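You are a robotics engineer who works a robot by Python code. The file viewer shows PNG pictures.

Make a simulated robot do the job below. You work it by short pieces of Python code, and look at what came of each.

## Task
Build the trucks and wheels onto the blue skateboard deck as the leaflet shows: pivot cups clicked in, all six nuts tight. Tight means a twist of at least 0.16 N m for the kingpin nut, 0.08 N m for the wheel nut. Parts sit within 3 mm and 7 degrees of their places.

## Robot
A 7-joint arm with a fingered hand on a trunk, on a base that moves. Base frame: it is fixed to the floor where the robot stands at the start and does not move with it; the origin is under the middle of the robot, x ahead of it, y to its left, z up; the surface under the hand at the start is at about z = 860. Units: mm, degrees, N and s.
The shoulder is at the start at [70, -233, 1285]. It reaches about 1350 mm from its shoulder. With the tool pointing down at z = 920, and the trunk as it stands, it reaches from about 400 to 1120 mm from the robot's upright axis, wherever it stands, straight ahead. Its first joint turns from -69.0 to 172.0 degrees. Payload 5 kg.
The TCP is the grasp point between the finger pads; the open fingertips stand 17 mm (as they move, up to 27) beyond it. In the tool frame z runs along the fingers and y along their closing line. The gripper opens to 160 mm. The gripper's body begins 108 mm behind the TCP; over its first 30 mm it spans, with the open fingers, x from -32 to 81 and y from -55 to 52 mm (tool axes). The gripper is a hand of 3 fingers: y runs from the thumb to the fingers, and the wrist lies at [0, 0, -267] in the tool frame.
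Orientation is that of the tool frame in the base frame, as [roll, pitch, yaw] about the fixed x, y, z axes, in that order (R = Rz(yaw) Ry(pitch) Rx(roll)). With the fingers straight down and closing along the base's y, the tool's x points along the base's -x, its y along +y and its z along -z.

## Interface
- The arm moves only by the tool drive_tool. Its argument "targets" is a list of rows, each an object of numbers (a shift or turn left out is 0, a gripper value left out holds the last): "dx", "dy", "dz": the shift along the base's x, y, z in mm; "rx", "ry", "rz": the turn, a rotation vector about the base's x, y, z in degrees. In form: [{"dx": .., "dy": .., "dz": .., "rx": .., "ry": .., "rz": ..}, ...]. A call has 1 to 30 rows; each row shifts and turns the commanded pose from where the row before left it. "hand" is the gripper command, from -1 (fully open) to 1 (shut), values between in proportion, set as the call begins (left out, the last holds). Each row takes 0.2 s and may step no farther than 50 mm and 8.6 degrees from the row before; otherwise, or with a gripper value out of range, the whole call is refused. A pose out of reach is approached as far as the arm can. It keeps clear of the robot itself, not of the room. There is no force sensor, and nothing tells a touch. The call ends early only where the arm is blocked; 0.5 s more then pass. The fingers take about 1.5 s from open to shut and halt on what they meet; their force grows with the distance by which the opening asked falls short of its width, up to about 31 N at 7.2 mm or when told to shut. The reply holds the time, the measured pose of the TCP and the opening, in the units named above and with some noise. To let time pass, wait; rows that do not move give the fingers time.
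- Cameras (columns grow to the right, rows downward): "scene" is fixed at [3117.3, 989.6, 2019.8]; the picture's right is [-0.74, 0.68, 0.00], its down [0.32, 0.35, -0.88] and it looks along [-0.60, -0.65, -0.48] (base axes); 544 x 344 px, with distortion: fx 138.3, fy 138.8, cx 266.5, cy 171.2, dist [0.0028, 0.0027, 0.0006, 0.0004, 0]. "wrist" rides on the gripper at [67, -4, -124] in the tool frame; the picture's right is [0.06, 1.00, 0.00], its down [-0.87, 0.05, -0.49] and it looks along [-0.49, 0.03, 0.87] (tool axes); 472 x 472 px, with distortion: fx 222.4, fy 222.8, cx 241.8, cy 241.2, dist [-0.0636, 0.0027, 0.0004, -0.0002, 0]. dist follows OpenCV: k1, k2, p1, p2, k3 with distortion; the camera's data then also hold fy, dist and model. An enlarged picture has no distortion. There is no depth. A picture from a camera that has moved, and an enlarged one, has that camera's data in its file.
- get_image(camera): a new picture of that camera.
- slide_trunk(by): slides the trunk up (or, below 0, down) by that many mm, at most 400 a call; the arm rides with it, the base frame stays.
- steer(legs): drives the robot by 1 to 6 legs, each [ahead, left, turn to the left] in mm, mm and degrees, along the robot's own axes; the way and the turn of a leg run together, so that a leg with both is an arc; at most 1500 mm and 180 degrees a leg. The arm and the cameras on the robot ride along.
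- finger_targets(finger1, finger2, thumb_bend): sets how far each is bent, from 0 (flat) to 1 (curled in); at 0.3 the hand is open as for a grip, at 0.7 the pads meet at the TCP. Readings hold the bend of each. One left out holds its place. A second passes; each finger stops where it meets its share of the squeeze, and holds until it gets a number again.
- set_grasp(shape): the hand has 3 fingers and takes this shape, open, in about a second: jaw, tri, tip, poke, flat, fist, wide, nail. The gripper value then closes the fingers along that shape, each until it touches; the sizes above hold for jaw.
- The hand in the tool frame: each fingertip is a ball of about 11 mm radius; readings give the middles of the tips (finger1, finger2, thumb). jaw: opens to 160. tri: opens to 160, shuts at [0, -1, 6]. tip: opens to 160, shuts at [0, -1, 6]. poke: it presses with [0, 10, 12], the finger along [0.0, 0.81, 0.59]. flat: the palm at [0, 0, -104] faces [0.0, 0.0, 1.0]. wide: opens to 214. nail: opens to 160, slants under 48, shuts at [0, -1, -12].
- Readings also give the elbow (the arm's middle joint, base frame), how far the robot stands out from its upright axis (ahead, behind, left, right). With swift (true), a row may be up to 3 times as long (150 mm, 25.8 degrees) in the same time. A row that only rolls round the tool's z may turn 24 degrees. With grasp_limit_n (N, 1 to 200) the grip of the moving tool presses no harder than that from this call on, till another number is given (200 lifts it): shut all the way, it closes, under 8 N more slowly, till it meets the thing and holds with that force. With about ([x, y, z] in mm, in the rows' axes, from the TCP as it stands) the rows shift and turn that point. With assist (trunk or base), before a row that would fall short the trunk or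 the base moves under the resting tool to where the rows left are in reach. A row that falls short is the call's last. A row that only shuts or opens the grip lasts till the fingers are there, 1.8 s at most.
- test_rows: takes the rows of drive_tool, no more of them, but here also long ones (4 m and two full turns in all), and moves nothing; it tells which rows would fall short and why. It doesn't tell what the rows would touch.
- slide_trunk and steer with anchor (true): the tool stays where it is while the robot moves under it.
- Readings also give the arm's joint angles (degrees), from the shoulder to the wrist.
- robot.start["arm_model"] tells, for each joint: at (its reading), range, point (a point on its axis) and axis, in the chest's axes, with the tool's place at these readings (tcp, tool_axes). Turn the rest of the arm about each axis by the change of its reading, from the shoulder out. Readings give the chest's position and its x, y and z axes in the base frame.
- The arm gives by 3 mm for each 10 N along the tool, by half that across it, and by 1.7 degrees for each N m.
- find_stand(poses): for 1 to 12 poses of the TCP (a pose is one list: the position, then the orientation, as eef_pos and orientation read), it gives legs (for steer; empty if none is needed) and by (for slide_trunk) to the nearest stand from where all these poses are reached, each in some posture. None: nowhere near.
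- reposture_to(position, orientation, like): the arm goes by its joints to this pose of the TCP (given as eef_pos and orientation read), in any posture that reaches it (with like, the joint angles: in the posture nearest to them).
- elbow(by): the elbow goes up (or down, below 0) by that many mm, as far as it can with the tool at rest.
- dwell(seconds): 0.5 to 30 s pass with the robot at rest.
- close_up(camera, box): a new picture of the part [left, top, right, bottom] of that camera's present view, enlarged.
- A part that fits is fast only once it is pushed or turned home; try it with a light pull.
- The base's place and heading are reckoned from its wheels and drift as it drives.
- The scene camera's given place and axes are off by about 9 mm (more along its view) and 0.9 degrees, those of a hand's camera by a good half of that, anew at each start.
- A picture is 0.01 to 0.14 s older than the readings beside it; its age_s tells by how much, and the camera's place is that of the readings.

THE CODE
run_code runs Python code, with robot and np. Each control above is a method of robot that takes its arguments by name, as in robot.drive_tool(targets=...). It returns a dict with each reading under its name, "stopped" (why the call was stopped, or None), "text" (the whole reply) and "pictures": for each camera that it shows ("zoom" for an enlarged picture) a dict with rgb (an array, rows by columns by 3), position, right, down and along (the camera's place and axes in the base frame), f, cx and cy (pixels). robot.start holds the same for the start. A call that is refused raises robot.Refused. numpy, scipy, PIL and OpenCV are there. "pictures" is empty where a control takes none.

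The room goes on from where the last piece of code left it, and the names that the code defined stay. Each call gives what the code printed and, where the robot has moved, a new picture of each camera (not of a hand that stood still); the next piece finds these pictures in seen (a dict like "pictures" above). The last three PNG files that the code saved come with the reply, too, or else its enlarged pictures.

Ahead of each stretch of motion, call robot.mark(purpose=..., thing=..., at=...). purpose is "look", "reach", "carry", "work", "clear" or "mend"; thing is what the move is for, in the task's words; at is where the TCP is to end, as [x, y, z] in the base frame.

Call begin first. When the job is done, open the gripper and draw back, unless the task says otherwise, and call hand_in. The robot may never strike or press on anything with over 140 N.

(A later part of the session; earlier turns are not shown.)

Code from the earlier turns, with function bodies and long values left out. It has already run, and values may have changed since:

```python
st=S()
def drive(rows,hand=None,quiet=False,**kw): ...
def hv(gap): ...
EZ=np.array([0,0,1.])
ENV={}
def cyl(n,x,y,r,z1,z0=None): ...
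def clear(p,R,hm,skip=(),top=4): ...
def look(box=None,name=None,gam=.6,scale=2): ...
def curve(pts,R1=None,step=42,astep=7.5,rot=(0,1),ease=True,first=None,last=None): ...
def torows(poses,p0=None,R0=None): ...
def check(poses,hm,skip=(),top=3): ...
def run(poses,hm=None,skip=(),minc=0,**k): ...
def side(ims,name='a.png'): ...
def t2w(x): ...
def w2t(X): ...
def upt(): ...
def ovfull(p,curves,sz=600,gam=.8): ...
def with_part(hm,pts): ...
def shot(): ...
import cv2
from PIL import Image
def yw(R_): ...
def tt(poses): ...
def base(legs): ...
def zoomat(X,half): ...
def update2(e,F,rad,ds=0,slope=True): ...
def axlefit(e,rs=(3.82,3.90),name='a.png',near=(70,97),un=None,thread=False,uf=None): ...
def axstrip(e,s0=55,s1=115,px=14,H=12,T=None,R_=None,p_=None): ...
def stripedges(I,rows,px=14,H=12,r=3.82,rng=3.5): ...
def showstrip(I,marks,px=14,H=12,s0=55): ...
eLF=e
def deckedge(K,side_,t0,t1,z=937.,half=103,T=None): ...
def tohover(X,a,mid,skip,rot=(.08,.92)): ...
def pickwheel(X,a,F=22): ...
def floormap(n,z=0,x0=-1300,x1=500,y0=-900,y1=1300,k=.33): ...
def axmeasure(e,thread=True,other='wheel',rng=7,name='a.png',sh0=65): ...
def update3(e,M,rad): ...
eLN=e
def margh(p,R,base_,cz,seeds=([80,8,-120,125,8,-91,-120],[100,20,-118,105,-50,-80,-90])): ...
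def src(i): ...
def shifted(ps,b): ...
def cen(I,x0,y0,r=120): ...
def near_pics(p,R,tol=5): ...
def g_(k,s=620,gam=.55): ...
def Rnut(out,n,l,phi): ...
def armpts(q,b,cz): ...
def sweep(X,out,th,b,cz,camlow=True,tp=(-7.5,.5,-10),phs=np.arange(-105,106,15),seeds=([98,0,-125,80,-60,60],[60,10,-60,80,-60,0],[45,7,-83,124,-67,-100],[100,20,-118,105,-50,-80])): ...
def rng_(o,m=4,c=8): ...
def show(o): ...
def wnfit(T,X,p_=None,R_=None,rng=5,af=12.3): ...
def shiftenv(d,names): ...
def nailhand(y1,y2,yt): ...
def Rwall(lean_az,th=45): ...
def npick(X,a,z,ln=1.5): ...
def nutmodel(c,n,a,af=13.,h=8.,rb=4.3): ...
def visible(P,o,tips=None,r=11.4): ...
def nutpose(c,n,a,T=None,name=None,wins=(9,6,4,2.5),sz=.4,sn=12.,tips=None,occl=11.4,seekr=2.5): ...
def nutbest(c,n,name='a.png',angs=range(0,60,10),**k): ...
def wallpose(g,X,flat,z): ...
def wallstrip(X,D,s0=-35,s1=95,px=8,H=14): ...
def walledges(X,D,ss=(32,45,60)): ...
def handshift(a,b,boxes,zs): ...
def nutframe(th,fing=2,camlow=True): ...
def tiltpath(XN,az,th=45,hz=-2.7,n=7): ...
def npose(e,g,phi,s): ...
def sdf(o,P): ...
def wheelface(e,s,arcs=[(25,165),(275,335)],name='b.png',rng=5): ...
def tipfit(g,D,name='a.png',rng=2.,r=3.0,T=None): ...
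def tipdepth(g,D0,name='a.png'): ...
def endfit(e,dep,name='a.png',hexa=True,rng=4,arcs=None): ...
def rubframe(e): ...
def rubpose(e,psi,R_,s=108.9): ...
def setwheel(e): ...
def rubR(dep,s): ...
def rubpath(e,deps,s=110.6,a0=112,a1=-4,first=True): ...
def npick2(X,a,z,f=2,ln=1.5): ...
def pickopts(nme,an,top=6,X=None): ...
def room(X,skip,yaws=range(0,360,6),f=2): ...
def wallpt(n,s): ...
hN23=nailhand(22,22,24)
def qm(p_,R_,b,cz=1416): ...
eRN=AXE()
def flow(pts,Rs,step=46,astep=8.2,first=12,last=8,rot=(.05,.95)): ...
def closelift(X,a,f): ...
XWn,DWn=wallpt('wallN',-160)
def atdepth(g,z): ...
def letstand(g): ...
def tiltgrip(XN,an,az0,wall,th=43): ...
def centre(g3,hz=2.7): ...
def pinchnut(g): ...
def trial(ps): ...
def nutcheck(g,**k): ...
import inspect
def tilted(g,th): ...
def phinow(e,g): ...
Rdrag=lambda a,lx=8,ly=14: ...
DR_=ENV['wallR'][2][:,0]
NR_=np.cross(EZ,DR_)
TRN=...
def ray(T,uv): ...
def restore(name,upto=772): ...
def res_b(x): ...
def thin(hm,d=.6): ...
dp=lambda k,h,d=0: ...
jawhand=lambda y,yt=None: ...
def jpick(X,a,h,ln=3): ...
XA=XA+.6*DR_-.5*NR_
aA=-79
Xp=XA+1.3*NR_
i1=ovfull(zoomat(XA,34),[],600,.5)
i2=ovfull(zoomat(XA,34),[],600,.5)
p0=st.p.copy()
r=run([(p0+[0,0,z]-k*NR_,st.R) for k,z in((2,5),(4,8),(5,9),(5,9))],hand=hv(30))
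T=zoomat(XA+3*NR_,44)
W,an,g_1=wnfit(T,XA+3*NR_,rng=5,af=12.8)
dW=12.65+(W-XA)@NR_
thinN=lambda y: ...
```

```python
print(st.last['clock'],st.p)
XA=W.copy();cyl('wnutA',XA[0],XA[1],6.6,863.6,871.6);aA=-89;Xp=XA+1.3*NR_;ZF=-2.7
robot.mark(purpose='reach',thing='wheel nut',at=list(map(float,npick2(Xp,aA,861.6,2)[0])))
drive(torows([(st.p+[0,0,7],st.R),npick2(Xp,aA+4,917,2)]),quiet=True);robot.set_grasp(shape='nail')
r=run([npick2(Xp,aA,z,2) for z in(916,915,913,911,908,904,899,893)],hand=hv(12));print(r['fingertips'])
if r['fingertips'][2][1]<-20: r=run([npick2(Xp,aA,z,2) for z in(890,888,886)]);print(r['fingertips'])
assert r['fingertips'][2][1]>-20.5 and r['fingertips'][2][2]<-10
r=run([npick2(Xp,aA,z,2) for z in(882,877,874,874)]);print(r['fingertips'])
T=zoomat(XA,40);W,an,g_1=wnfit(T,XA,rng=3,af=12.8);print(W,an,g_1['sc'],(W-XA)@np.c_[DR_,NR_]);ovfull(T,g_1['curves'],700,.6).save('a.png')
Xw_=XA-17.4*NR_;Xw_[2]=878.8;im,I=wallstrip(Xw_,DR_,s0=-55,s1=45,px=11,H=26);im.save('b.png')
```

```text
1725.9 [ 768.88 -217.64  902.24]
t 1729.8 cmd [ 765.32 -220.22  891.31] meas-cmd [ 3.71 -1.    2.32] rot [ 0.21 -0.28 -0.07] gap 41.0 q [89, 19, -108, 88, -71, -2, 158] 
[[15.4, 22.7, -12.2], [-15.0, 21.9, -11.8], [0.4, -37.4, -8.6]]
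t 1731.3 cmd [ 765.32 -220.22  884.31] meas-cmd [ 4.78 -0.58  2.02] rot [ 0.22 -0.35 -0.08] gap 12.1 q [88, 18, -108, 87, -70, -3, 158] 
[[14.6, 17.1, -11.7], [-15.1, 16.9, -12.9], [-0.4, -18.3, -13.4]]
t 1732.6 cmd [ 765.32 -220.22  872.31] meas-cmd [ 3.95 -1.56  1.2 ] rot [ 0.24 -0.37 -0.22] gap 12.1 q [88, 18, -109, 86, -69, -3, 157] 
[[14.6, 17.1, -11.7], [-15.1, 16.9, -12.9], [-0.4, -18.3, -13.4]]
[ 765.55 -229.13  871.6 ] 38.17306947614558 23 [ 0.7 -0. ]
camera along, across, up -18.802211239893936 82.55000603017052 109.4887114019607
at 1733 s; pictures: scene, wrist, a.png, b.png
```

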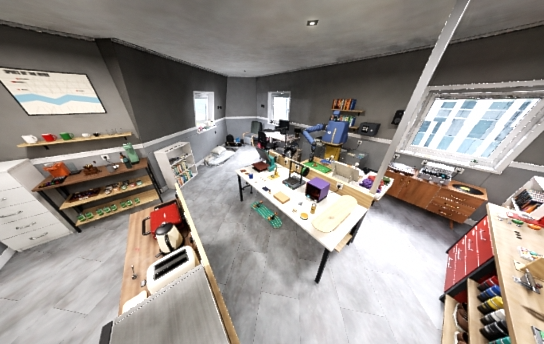

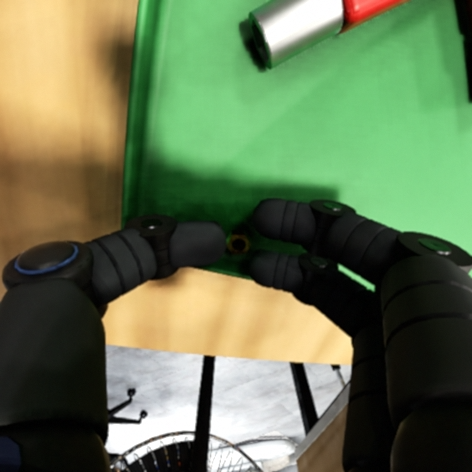

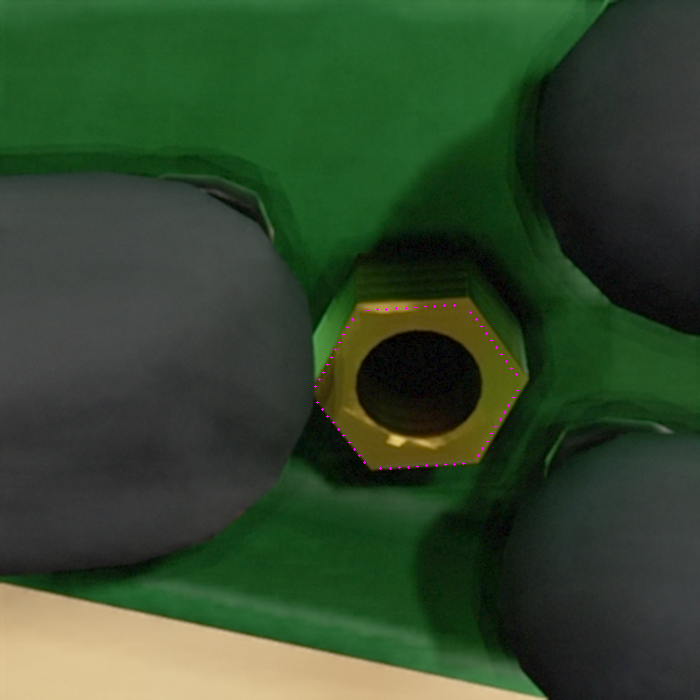

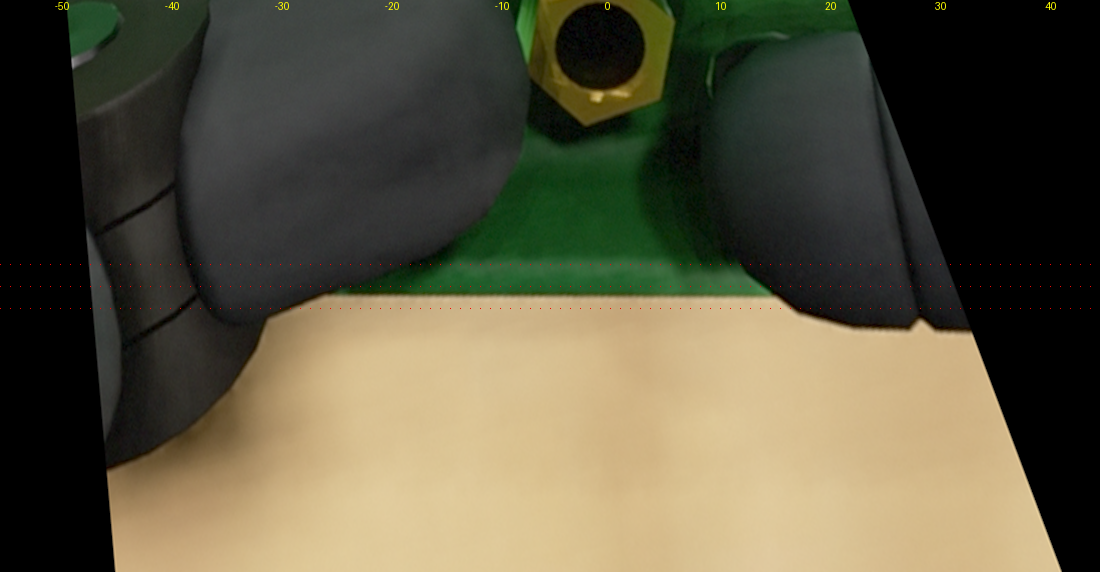

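```python
Xp=W+1.3*NR_
def closelift2(X,a,f,zf,away=np.zeros(3)):
    drive(torows([npick2(X,a,z+zf,f) for z in(872,868,865.6,864.6)]),quiet=True);look();i0=ovfull(zoomat(X,30),[],500,.5);print(st.last['fingertips'],st.m-st.p)
    drive(torows([npick2(X,a,864.2+zf,f)]),hand=1,grasp_limit_n=6,quiet=True)
    drive([dict(dz=0)]*3,quiet=True);look();print(st.last['fingertips'],st.m-st.p);im=ovfull(zoomat(X,30),[],500,.5)
    robot.mark(purpose='carry',thing='wheel nut',at=list(map(float,XWn)))
    p0=st.p.copy();drive(torows([(p0+away*u+[0,0,z],st.R) for u,z in((.1,4),(.5,11),(1,20))]),quiet=True);look();print(st.last['fingertips'],st.last['clock'])
    g=nutbest(np.array([-7.5 if f==2 else 7.5,-.8,-9.5]),np.array([0,0,-1.]),name='b.png');side([i0,im,Image.open('b.png').resize((500,500))],'a.png');print('flats - yaw',(np.degrees(np.arctan2(*st.R.apply(g['a'])[1::-1]))-yw(st.R))%60);return g
XWn,DWn=wallpt('wallN',-160);XWn[2]=878.8;print(XWn,DWn)
gN=closelift2(Xp,aA,2,ZF,5*NR_)
```

```text
[ 707.81 -165.6   878.8 ] [0.19 0.98 0.  ]
[[14.6, 17.1, -11.7], [-15.1, 16.9, -12.9], [0.1, -18.4, -14.4]] [ 4.54 -0.91  4.84]
[[14.7, 9.2, -13.1], [-15.2, 12.6, -12.4], [-0.4, -15.8, -14.4]] [ 4.38 -0.74  5.35]
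[[15.6, 7.4, -13.2], [-15.5, 13.4, -10.4], [-0.6, -15.5, -13.0]] 1736.1
nut [ -6.48  -0.41 -11.75] [ 0.02  0.02 -1.  ] world axis [-0.01  0.02  1.  ] fit 99 / 110 0.3
flats - yaw 4.373802347512822
at 1736 s; pictures: scene, wrist, b.png, a.png
```

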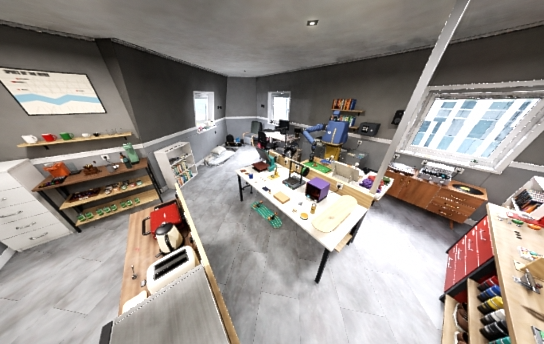

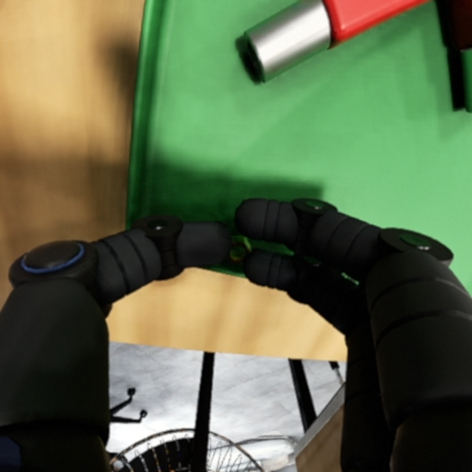

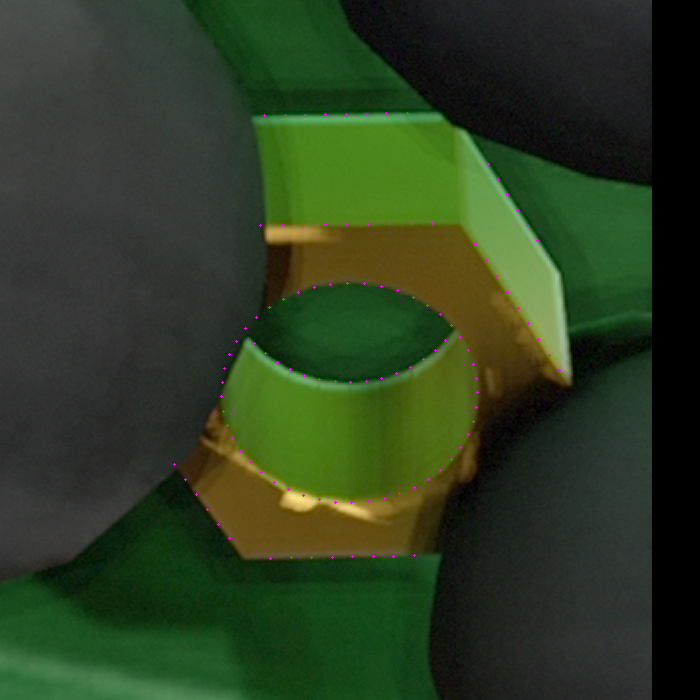

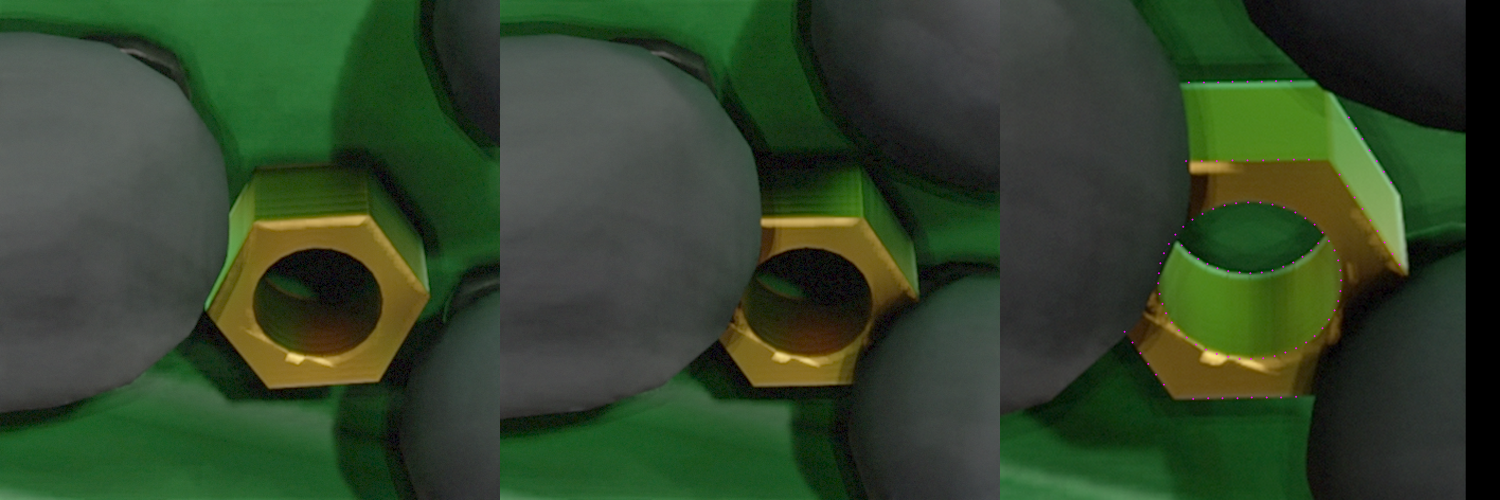

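```python
shiftenv([0,0,2.7],TRN);del ENV['wnutA'];gN=atdepth(gN,-9.7);XWn[2]=881.5;XW,WD_=XWn.copy(),DWn.copy();WN_=np.cross(EZ,WD_);FL=-14.
hNn=with_part(nailhand(8,13,15),[(*(gN['c']-4*gN['n']),7)]);P1=wallpose(gN,XW,FL,5);print(yw(P1[1]),clear(*wallpose(gN,XW,FL,0),hN23,['wallN','floor','bench'],3))
ps=curve([st.p+[-8,12,14],P1[0]+[10,-8,9],P1[0]],P1[1],step=22,first=9,last=3)
run(ps+[ps[-1]],hNn,['floor','bench'],minc=1);a_=shot()
def wallcheck(XW,s0=-25,s1=70,ss=(35,45,55)):
    im,I=wallstrip(XW,WD_,s0=s0,s1=s1,px=12);im.save('a.png')
    for s in ss:
        c=int((s-s0)*12);pr=I[:,c-20:c+20].mean(1);gr=np.linalg.norm(np.gradient(cv2.GaussianBlur(pr,(0,0),1.1),axis=0),axis=1);k=[i for i in range(3,len(gr)-3) if gr[i]==gr[i-3:i+4].max() and gr[i]>.008 and abs(14-i/12)<8];print(s,[(round(14-i/12,2),round(float(gr[i]),3)) for i in k])
wallcheck(XW)
g2=nutpose(gN['c'],gN['n'],gN['a'],sz=.05,name='b.png');print(g2['c'],g2['sc'],'underside - wall',(t2w(g2['c']-8*g2['n'])-XW)@np.c_[WD_,WN_,EZ])
```

```text
281.62110178154023 [(7.3, 'toolstem', 'f11'), (48.4, 'tailR6', 'th1'), (50.3, 'tailR5', 'th1')]
clear [(2.0, 'wallN', 'part', 5), (10.9, 'wallR', 'nail', 0), (17.8, 'toolstem', 'f11', 5)] 7
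t 1737.8 cmd [ 706.77 -157.72  884.95] meas-cmd [ 4.85 -1.05  1.89] rot [ 0.35 -0.2  -0.27] gap 3.3 q [88, 15, -108, 93, -70, -4, 155] 
camera along, across, up 58.14371616959968 28.811059538439853 120.46884536290565
35 [(5.17, 0.016), (3.92, 0.03), (2.67, 0.016), (1.42, 0.041), (-1.33, 0.012), (-4.42, 0.019), (-5.25, 0.011), (-5.92, 0.039)]
45 [(5.08, 0.02), (3.83, 0.032), (2.67, 0.017), (1.42, 0.047), (-1.5, 0.013), (-2.0, 0.012), (-2.75, 0.01), (-3.67, 0.015), (-5.25, 0.011), (-5.92, 0.04)]
55 [(6.92, 0.037), (5.08, 0.024), (3.75, 0.034), (2.67, 0.018), (1.42, 0.071), (-2.08, 0.041), (-2.75, 0.037), (-3.83, 0.029), (-5.33, 0.027), (-5.92, 0.014)]
[ -6.62  -0.4  -11.41] 96 underside - wall [1.   0.5  6.73]
at 1738 s; pictures: scene, wrist, a.png, b.png
```

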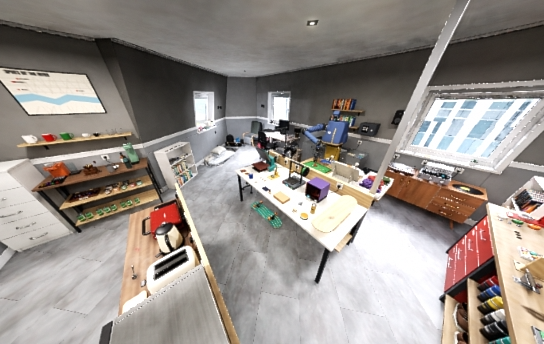

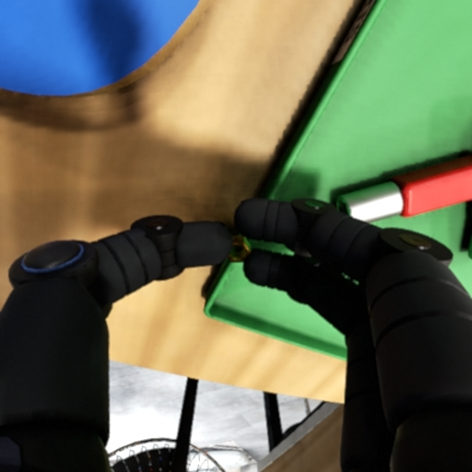

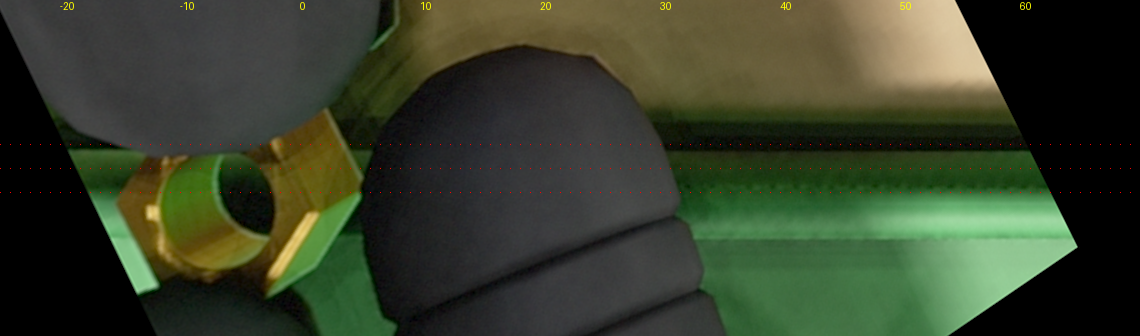

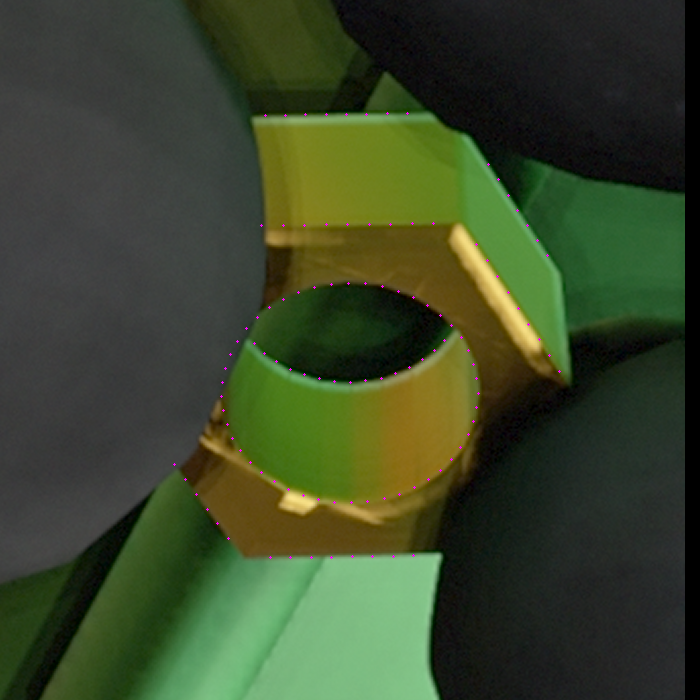

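```python
XW=XW-4.0*WN_;o_=ENV['wallN'];ENV['wallN']=('box',o_[1]-4.0*WN_,o_[2],o_[3])
run([wallpose(gN,XW,FL,z) for z in(3.5,1.5,0,-.6,-.6)]);a_=shot();wallcheck(XW)
PB=[(190,290,230,335),(340,180,420,225),(150,20,215,90),(270,110,330,170),(300,325,345,370)];PZ=[875,885,925,881,878]
run([wallpose(gN,XW,FL,z) for z in(-1.4,-2.1,-2.1)]);b_=shot();print(handshift(a_,b_,PB,PZ),b_['p']-a_['p'])
g2=nutpose(gN['c'],gN['n'],gN['a'],sz=.05,name='b.png');print(g2['c'],g2['n'],g2['sc'],gN['n'],'underside - wall',(t2w(g2['c']-8*g2['n'])-XW)@np.c_[WD_,WN_,EZ])
```

```text
t 1738.9 cmd [ 710.7  -158.48  879.35] meas-cmd [ 3.7  -1.15  2.57] rot [ 0.34 -0.11 -0.4 ] gap 3.3 q [88, 15, -108, 92, -70, -4, 155] 
camera along, across, up 58.143716169599685 28.81105953843997 114.86884536290563
35 [(6.92, 0.031), (5.83, 0.019), (4.58, 0.048), (1.92, 0.008), (-2.08, 0.027), (-2.5, 0.015), (-4.75, 0.009)]
45 [(6.92, 0.03), (5.75, 0.016), (4.58, 0.057), (1.33, 0.016), (0.67, 0.012), (-0.08, 0.013), (-0.67, 0.01), (-2.42, 0.03), (-4.83, 0.009)]
55 [(6.75, 0.037), (5.67, 0.021), (4.58, 0.08), (2.92, 0.01), (1.67, 0.042), (1.33, 0.041), (0.75, 0.037), (-0.33, 0.03), (-1.83, 0.028), (-2.42, 0.028)]
t 1739.6 cmd [ 710.7  -158.48  877.85] meas-cmd [ 4.6  -0.21  2.28] rot [ 0.34 -0.13 -0.25] gap 3.3 q [88, 15, -108, 92, -70, -4, 155] 
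[ 0.5   0.1  -1.43] [ 0.   0.  -1.5]
[ -6.69  -0.4  -11.3 ] [ 0.02  0.02 -1.  ] 90 [ 0.02  0.02 -1.  ] underside - wall [ 0.92  0.45 -0.48]
at 1740 s; pictures: scene, wrist, a.png, b.png
```

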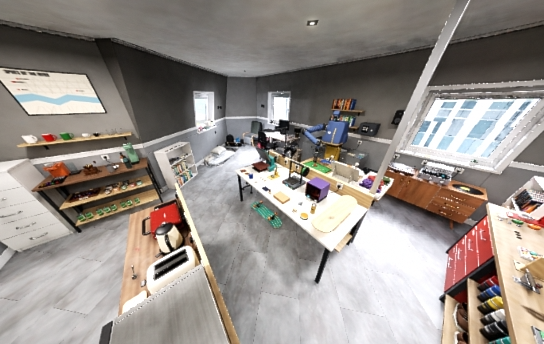

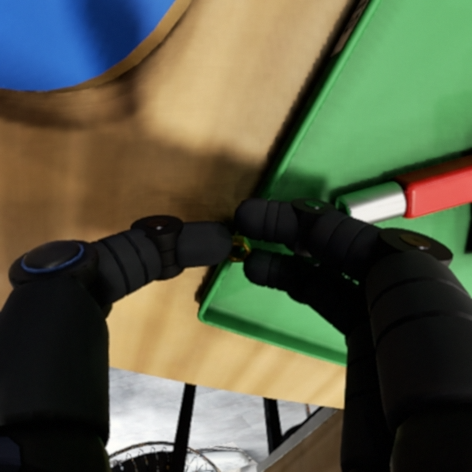

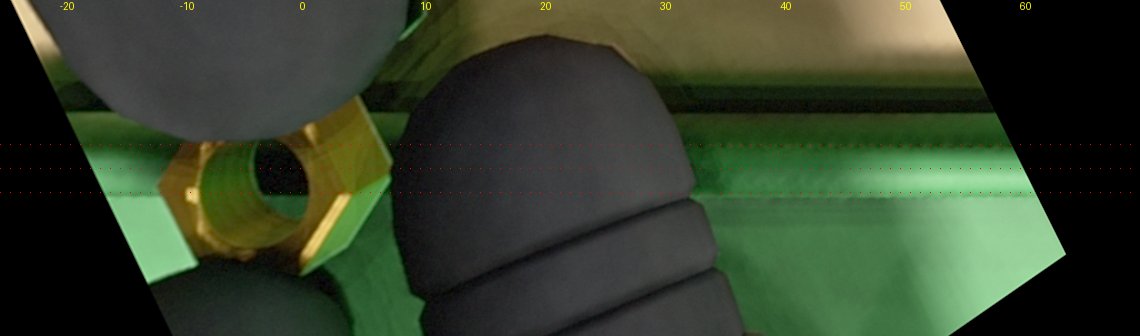

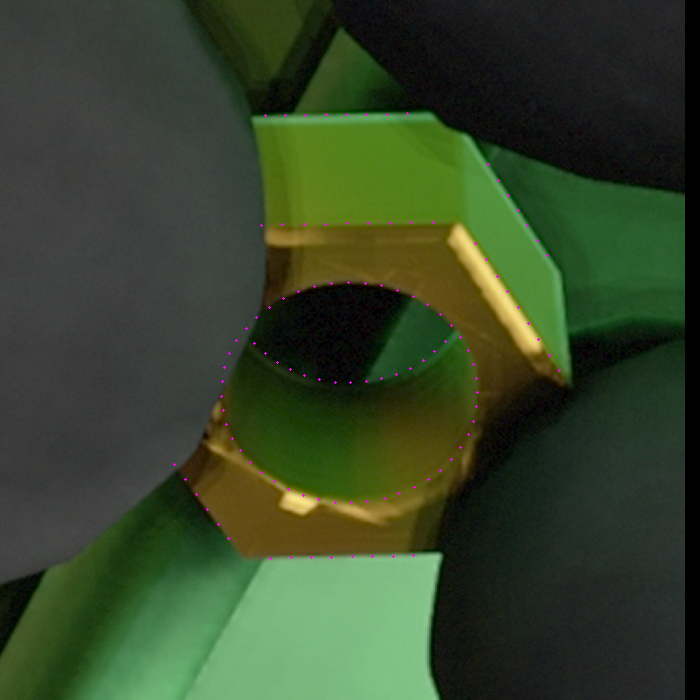

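```python
XW=XW-1.1*WN_
drive(torows([wallpose(gN,XW,FL,-2.1)]*2),quiet=True);look();a_=shot()
for z in(-3.4,-4.5,-5.5):
    drive(torows([wallpose(gN,XW,FL,z)]*2),quiet=True);look();b_=shot();hs=handshift(a_,b_,PB,PZ);lag=hs[2]-(b_['p']-a_['p'])[2]
    g2=nutpose(gN['c'],gN['n'],gN['a'],sz=.05,name='b.png');print(z,hs,round(lag,2),g2['c'].round(2),g2['n'].round(3),g2['sc'],(st.m-st.p).round(1))
    if lag>.5: break
wallcheck(XW);print('underside - wall',(t2w(g2['c']-8*g2['n'])-XW)@np.c_[WD_,WN_,EZ]);zW=z
```

```text
-3.4 [ 0.33  0.13 -0.35] 0.95 [ -6.59  -0.42 -11.52] [ 0.03  0.02 -1.  ] 93 [ 4.  -0.3  3.2]
camera along, across, up 58.143716169599685 28.81105953843997 112.06884536290568
35 [(7.08, 0.017), (5.92, 0.042), (3.25, 0.009), (-0.75, 0.03), (-1.92, 0.012), (-7.58, 0.014)]
45 [(7.0, 0.016), (5.92, 0.053), (3.42, 0.012), (2.67, 0.019), (2.08, 0.01), (1.25, 0.013), (-0.33, 0.015), (-1.0, 0.026), (-3.25, 0.009)]
55 [(7.0, 0.012), (5.92, 0.078), (4.33, 0.009), (3.08, 0.042), (2.17, 0.035), (1.08, 0.027), (-0.5, 0.027), (-1.0, 0.032)]
underside - wall [ 0.92  0.46 -1.56]
at 1741 s; pictures: scene, wrist, b.png, a.png
```

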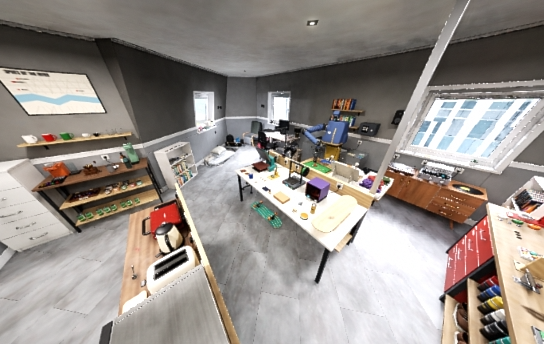

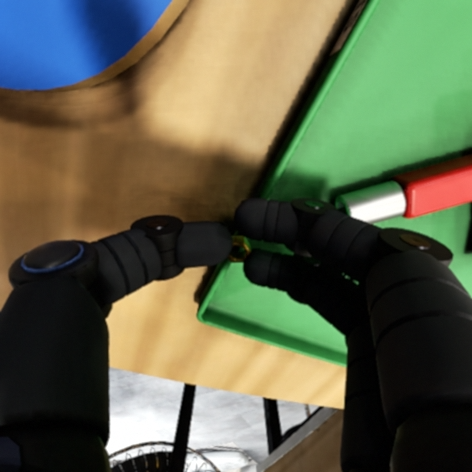

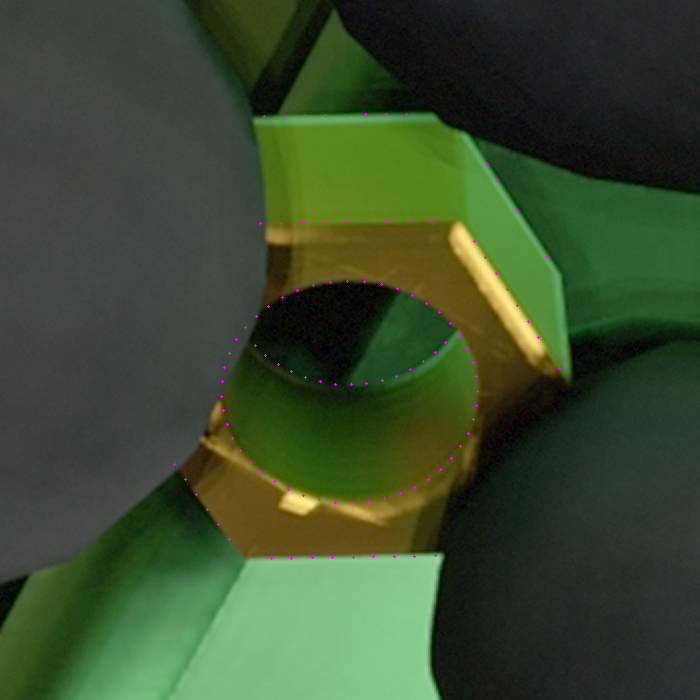

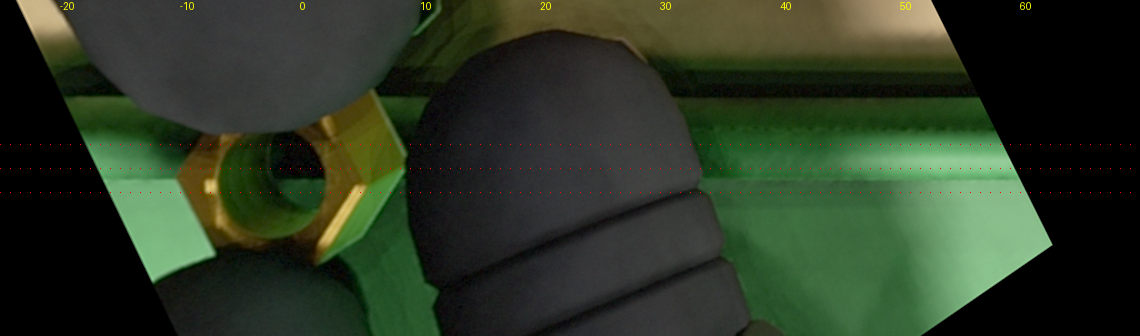

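```python
def letstand(g,ztop=888.6):
    robot.mark(purpose='clear',thing='wheel nut',at=list(map(float,st.p+[0,0,2])))
    drive([dict(dz=.4),dict(dz=0),dict(dz=.9)],hand=hv(23),quiet=True);look();print(st.last['fingertips'],st.last['clock'])
    g2=nutpose(g['c'],g['n'],g['a'],name='b.png');an=np.degrees(np.arctan2(*st.R.apply(g2['a'])[1::-1]))%60;print(g2['c'],st.R.apply(g2['n']),g2['sc'],g2['N'],'underside - wall',(t2w(g2['c']-8*g2['n'])-XW)@np.c_[WD_,WN_,EZ],an)
    assert st.R.apply(g2['n'])[2]>.995 and g2['sc']>80
    return t2w(atdepth(g2,w2t(np.r_[t2w(g2['c'])[:2],ztop])[2])['c']),an
XN,anN=letstand(g2);g3=tiltgrip(XN,anN,FL+270,'wallN')
if g3['sc']>55:
    g3,du,dw=centre(g3,1.8)
```

```text
[[14.8, 22.0, -12.2], [-14.4, 21.7, -10.3], [0.1, -23.6, -13.1]] 1742.6
[ -6.36  -0.46 -11.77] [0.   0.02 1.  ] 137 144 underside - wall [ 1.06  0.63 -0.01] 46.45955802355425
lean 256.4595580235542
clear [(4.6, 'toolstem', 'f11', 0), (5.2, 'bench', 'th1', 7), (5.3, 'wnut', 'f22', 7)] 9
t 1744.8 cmd [ 713.62 -152.12  881.42] meas-cmd [ 5.06 -1.46  2.01] rot [ 0.06 -0.05 -0.48] gap 21.7 q [74, 38, -101, 105, -29, -9, 131] 
nut [ -6.95  -1.04 -15.71] [ 0.58  0.36 -0.73] world axis [-0.01 -0.    1.  ] fit 124 / 138 0.53
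top - tips middle [-2.07  0.93  2.7 ]
by size [-1.3  -1.86  2.71] 123 0.52
[[15.5, 16.6, -12.6], [-14.6, 15.9, -11.9], [0.0, -18.8, -14.2]] 1746.0
118 top - tips middle: along the pinch -0.11 across -0.14 up 2.42
at 1746 s; pictures: scene, wrist, b.png, a.png
```

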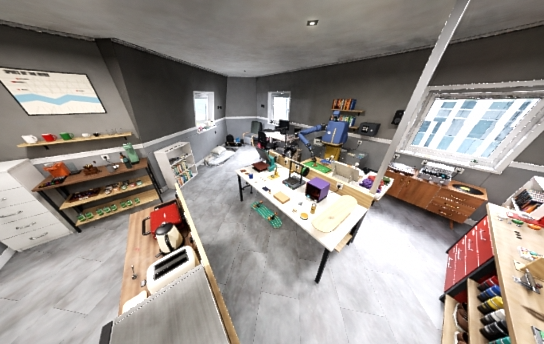

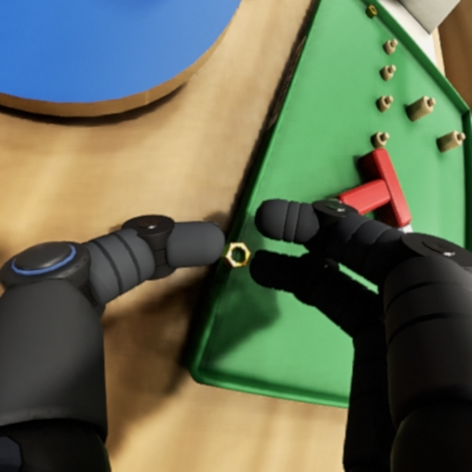

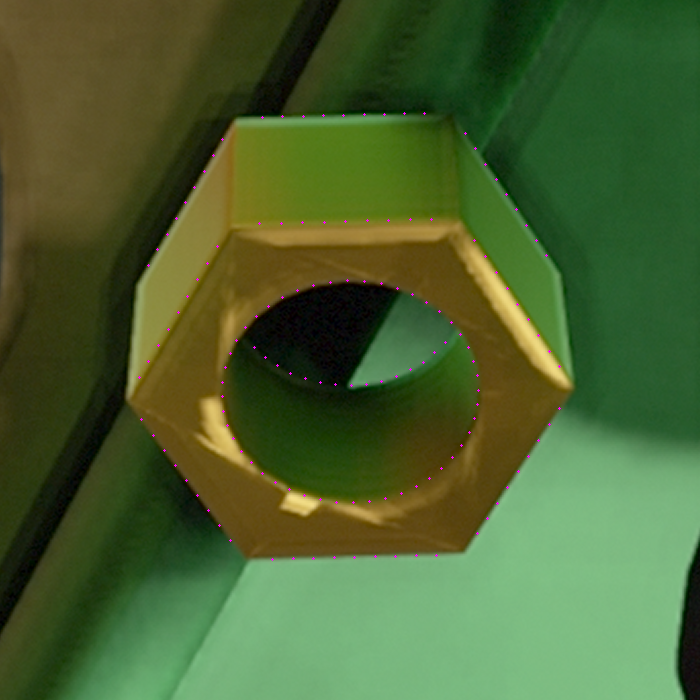

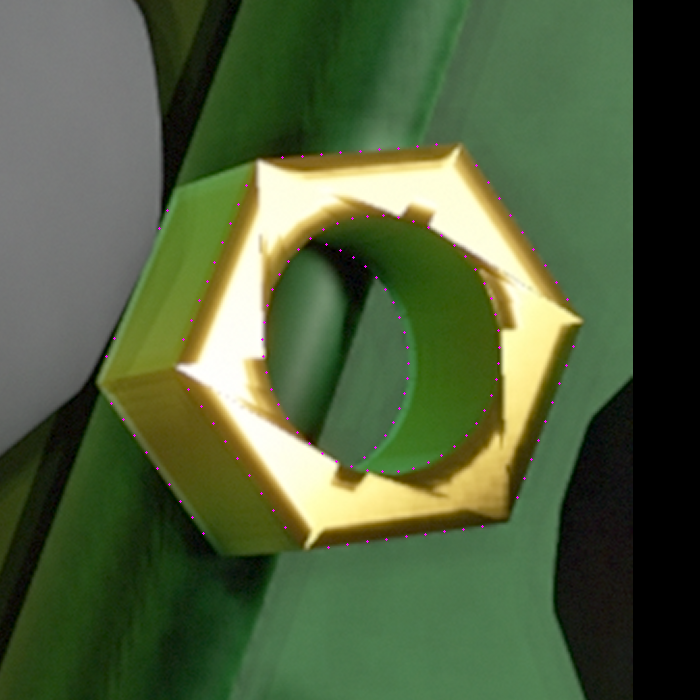

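```python
drive([dict(dz=.8)],quiet=True);g=dict(g3);g['c']=g3['c']-upt()*.8;g4=pinchnut(g)
tips=np.array(st.last['fingertips']);print('tips above the inner face',((tips-g4['c']+8*g4['n'])@g4['n']).round(1))
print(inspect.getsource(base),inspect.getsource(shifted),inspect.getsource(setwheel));print(eLN.A,eLN.out,eLF.A,eLF.out,eRN.out,st.last['robot x, y, heading'])
```

```text
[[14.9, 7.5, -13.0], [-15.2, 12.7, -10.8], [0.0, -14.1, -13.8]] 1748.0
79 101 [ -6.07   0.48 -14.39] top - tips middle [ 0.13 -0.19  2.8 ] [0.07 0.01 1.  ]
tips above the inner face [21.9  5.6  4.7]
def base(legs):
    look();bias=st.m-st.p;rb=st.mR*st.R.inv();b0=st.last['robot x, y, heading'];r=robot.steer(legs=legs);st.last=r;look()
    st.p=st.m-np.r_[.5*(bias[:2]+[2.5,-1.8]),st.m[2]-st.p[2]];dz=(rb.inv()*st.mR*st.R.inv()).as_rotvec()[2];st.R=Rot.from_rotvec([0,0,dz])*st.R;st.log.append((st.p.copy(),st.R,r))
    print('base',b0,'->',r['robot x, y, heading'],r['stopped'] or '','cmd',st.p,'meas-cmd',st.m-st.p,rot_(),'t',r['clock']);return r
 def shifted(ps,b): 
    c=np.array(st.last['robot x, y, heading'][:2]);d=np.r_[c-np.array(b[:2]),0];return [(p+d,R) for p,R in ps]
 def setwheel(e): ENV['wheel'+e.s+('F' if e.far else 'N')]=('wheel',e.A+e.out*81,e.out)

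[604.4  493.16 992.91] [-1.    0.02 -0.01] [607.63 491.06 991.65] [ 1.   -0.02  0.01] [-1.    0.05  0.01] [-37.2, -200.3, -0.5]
at 1748 s; pictures: scene, wrist, b.png
```

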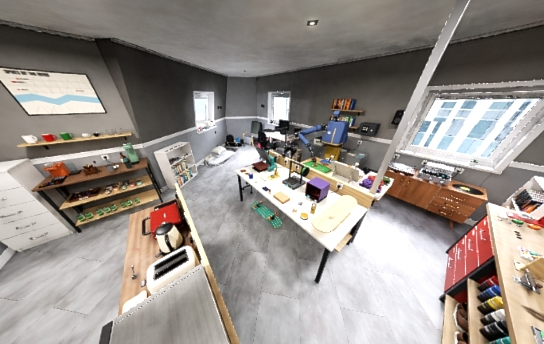

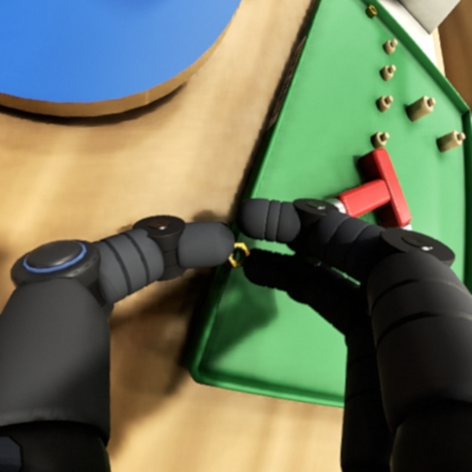

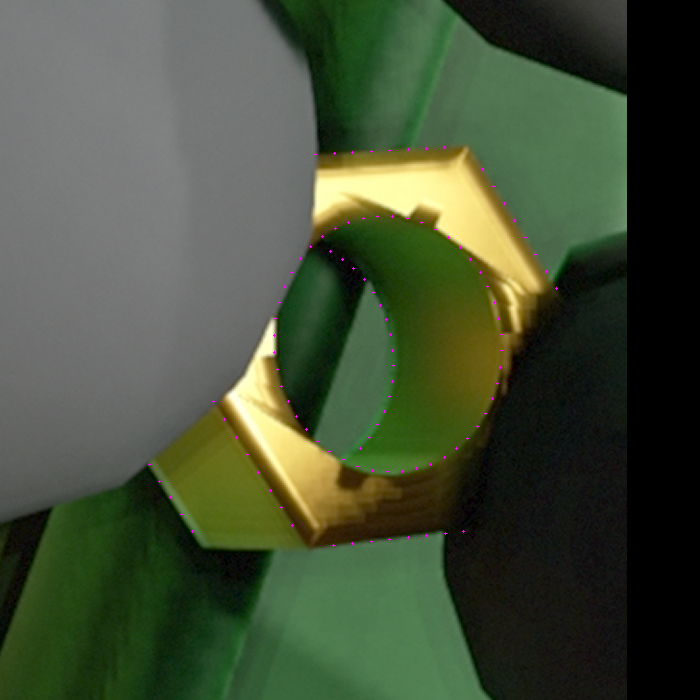

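```python
del ENV['wnut'];g=g4;e=eLN;hNt=with_part(nailhand(6,13,14),[(*(g['c']-4*g['n']),5)])
robot.mark(purpose='carry',thing='wheel nut',at=list(map(float,npose(e,g,90,102)[0])))
run(curve([st.p+[0,0,16],[700,-145,985],[610,-150,1080]],st.R,step=40,first=7,last=14),hNt,['wallN','floor','bench'],minc=4)
bL=[30,250];c_=np.array(st.last['robot x, y, heading'][:2]);d_=np.r_[np.array(bL)-c_,0]
print('sweep',check([(st.p+d_*u,st.R) for u in np.linspace(0,1,30)],hNt,[],3),st.last['elbow'])
for ph0 in(50,62,75):
    P1=npose(e,g,ph0,127);P1=(P1[0]-d_,P1[1]);ps=flow([np.array([480,350,1045])-d_,P1[0]+[-18,-25,6],P1[0]],[P1[1]],rot=(0,.8))
    print(ph0,len(ps),tt(ps[1::2]+[P1]+shifted([npose(e,g,ph,102) for ph in np.linspace(ph0,ph0+55,5)],bL))[:150].replace('\n',' '),check([npose(e,g,ph,102) for ph in(ph0,ph0+55)],hNt,['wheelLN','haxleL'],2))
```

```text
clear [(36.7, 'toolstem', 'f21', 0), (50.5, 'wallR', 'th1', 0), (55.0, 'tailR5', 'th1', 1)] 8
t 1750.1 cmd [ 610. -150. 1080.] meas-cmd [ 4.63 -1.73  3.02] rot [ 0.15 -0.1  -0.73] gap 2.6 q [87, 44, -96, 127, -42, -14, 152] 
sweep [(54.0, 'wheelRF', 'nail', 14), (68.7, 'hbodyR', 'th1', 15), (70.7, 'hmidR', 'th1', 15)] [460.7, -797.5, 1388.4]
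50 18 would fall short: row 3, 4, 5, 6, 7, 8, 9, 10, 11, 12, 13, 14, 15 (row 3: joint 4 at its end (1 is at the shoulder); short by 19.0 mm and 7.0 degrees; [(-2.7, 'deck', 'th1', 1), (22.8, 'wheelRN', 'th1', 0)]
62 17 would fall short: row 3, 4, 5, 6, 7, 8, 12, 13, 14 (row 3: joint 4 at its end (1 is at the shoulder); short by 30.0 mm and 11.0 degrees; another postu [(-3.9, 'deck', 'th1', 1), (19.8, 'wheelRN', 'th1', 0)]
75 17 would fall short: row 3, 4, 5, 6, 7, 8 (row 3: joint 4 at its end (1 is at the shoulder); short by 35.0 mm and 12.0 degrees; another posture of the ar [(-3.9, 'deck', 'th1', 1), (16.6, 'wheelRN', 'th1', 0)]
at 1750 s; pictures: scene, wrist
```

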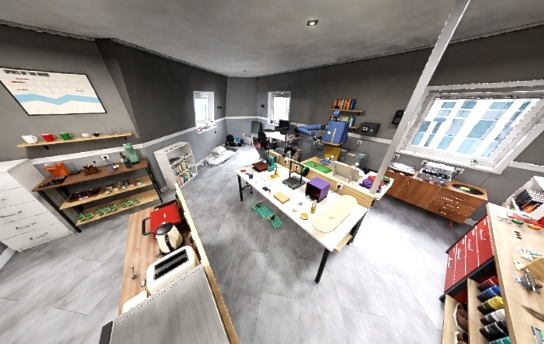

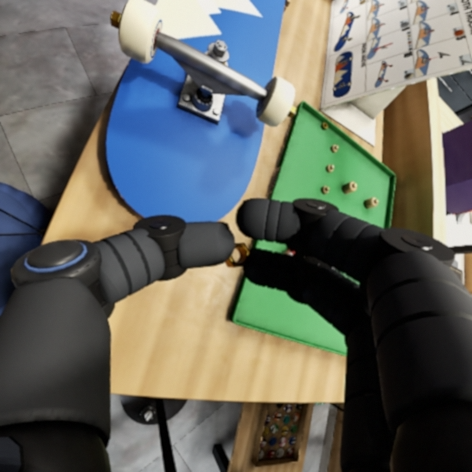

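```python
print([(ph,check([npose(e,g,ph,102)],hNt,['wheelLN','haxleL'],1)[0][0]) for ph in range(30,131,10)])
for bL in([-35,240],[-35,190],[20,170],[-10,200]):
    d_=np.r_[np.array(bL)-c_,0]
    for ph0 in(45,60):
        P1=npose(e,g,ph0,127);P1=(P1[0]-d_,P1[1]);ps=flow([np.array([490,390,1050])-d_,P1[0]+[-16,-25,8],P1[0]],[P1[1]],rot=(0,.75))
        print(bL,ph0,len(ps),tt(ps[1::2]+[P1]+shifted([npose(e,g,ph,102) for ph in np.linspace(ph0,ph0+45,5)],bL))[:130].replace('\n',' '))
```

```text
[(30, 28.2), (40, 25.4), (50, 22.8), (60, 20.4), (70, 14.2), (80, 6.0), (90, 1.6), (100, -1.7), (110, -3.4), (120, -4.0), (130, -3.9)]
[-35, 240] 45 17 would fall short: row 7, 8, 9 (row 7: joint 2, 5, 7 at its end (1 is at the shoulder); short by 36.0 mm and 12.0 degrees; another 
[-35, 240] 60 17 would fall short: row 6, 7, 8 (row 6: the arm can't take that pose from this posture; short by 29.0 mm and 15.0 degrees; another p
[-35, 190] 45 18 would fall short: row 7, 8, 9, 10 (row 7: joint 2, 5 at its end (1 is at the shoulder); short by 8.0 mm and 3.0 degrees; another p
[-35, 190] 60 17 would fall short: row 14 (row 14: joint 2, 6 at its end (1 is at the shoulder); short by 2.0 mm and 8.0 degrees; another posture o
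[20, 170] 45 18 would fall short: row 6, 7, 8, 9, 10, 11, 12, 13, 14, 15 (row 6: joint 5, 7 at its end (1 is at the shoulder); short by 7.0 mm and
[20, 170] 60 18 would fall short: row 5, 6, 7, 8, 9, 10, 11, 12, 15 (row 5: joint 4, 5, 7 at its end (1 is at the shoulder); short by 5.0 mm and 2
[-10, 200] 45 18 would fall short: row 7, 8, 9, 10, 11, 12, 13 (row 7: joint 2, 5, 7 at its end (1 is at the shoulder); short by 31.0 mm and 12.0 d
[-10, 200] 60 17 would fall short: row 6, 7, 8, 14 (row 6: joint 5, 7 at its end (1 is at the shoulder); short by 30.0 mm and 14.0 degrees; another
at 1750 s; pictures: scene, wrist
```

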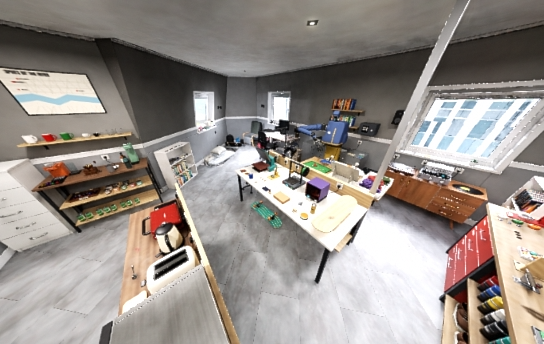

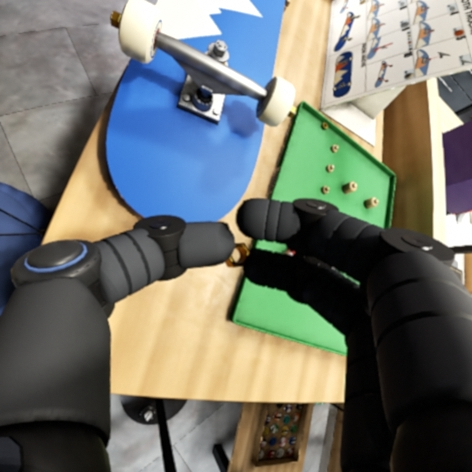

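```python
good=[]
for bL in([-20,240],[-40,240],[-40,210],[-20,200]):
    d_=np.r_[np.array(bL)-c_,0]
    for ph0 in(65,75):
        for via,rot in(([498,369,1037],(0,.8)),([520,380,1045],(0,.6)),([480,350,1030],(0,.95))):
            P1=npose(e,g,ph0,127);P1=(P1[0]-d_,P1[1]);ps=flow([np.array(via)-d_,P1[0]+[-16,-25,6],P1[0]],[P1[1]],rot=rot)
            t_=tt(ps+shifted([npose(e,g,ph,102) for ph in np.linspace(ph0,ph0+35,4)],bL));ok=t_.startswith('every')
            if ok: good.append((bL,ph0,via,rot))
            print(bL,ph0,via,rot,'OK' if ok else t_[18:90].replace('\n',' '))
```

```text
[-20, 240] 65 [498, 369, 1037] (0, 0.8) OK
[-20, 240] 65 [520, 380, 1045] (0, 0.6) OK
[-20, 240] 65 [480, 350, 1030] (0, 0.95) OK
[-20, 240] 75 [498, 369, 1037] (0, 0.8) OK
[-20, 240] 75 [520, 380, 1045] (0, 0.6) OK
[-20, 240] 75 [480, 350, 1030] (0, 0.95) OK
[-40, 240] 65 [498, 369, 1037] (0, 0.8) OK
[-40, 240] 65 [520, 380, 1045] (0, 0.6) OK
[-40, 240] 65 [480, 350, 1030] (0, 0.95) OK
[-40, 240] 75 [498, 369, 1037] (0, 0.8) OK
[-40, 240] 75 [520, 380, 1045] (0, 0.6) OK
[-40, 240] 75 [480, 350, 1030] (0, 0.95) OK
[-40, 210] 65 [498, 369, 1037] (0, 0.8) OK
[-40, 210] 65 [520, 380, 1045] (0, 0.6) OK
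[-40, 210] 65 [480, 350, 1030] (0, 0.95) OK
[-40, 210] 75 [498, 369, 1037] (0, 0.8) OK
[-40, 210] 75 [520, 380, 1045] (0, 0.6) OK
[-40, 210] 75 [480, 350, 1030] (0, 0.95) OK
[-20, 200] 65 [498, 369, 1037] (0, 0.8) OK
[-20, 200] 65 [520, 380, 1045] (0, 0.6) OK
[-20, 200] 65 [480, 350, 1030] (0, 0.95) row 20 (row 20: joint 2, 3, 6 at its end (1 is at the shoulder); short b
[-20, 200] 75 [498, 369, 1037] (0, 0.8) OK
[-20, 200] 75 [520, 380, 1045] (0, 0.6) OK
[-20, 200] 75 [480, 350, 1030] (0, 0.95) OK
at 1750 s; pictures: scene, wrist
```

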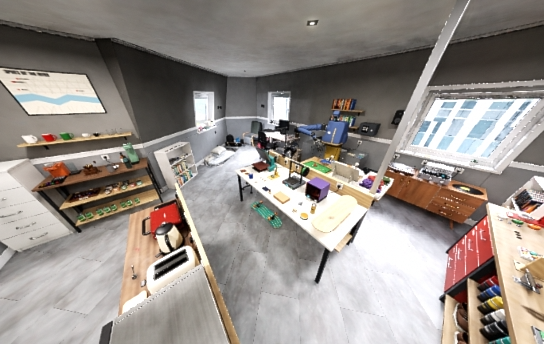

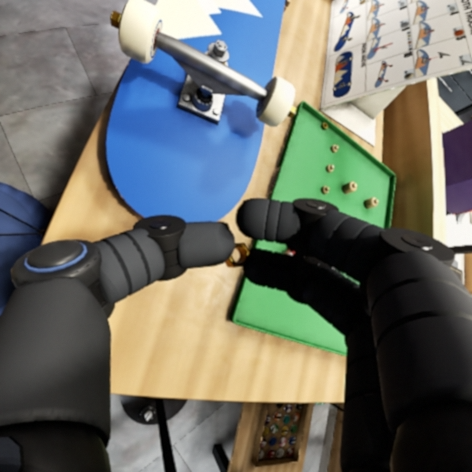

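```python
r=base([[13,440,0]]);PH0=65
P1=npose(e,g,PH0,129);ps=flow([[505,375,1040],P1[0]+[-16,-25,6],P1[0]],[P1[1]],rot=(0,.75),last=5)
r=run(ps+[ps[-1]],hNt,[],minc=5);print(r['elbow'],r['fingertips'])
g5=nutcheck(g,name='a.png');sw,off=wheelface(e,97,rng=9)
```

```text
base [-37.2, -200.2, -0.5] -> [-22.9, 241.5, -0.0]  cmd [ 626.57  293.6  1080.  ] meas-cmd [ 3.56 -1.76  2.8 ] [ 0.29 -0.11 -0.73] t 1752.8
clear [(13.3, 'wheelLN', 'nail', 16), (17.7, 'haxleL', 'nail', 16), (29.7, 'deck', 'th1', 16)] 18
t 1758.3 cmd [474.56 505.93 982.8 ] meas-cmd [2.5  0.32 2.06] rot [0.95 0.17 0.08] gap 2.6 q [30, 17, -98, 127, 59, -48, -53] 
[324.1, -126.3, 946.0] [[14.9, 7.5, -13.0], [-15.2, 12.7, -10.8], [0.6, -14.2, -12.6]]
nut in hand [ -5.75   0.27 -14.15] 64 moved [ 0.32 -0.21  0.24] 1.8
wheel face s 98.3 off axis [-0.07 -5.54 -4.76] 0.21
at 1758 s; pictures: scene, wrist, a.png, b.png
```

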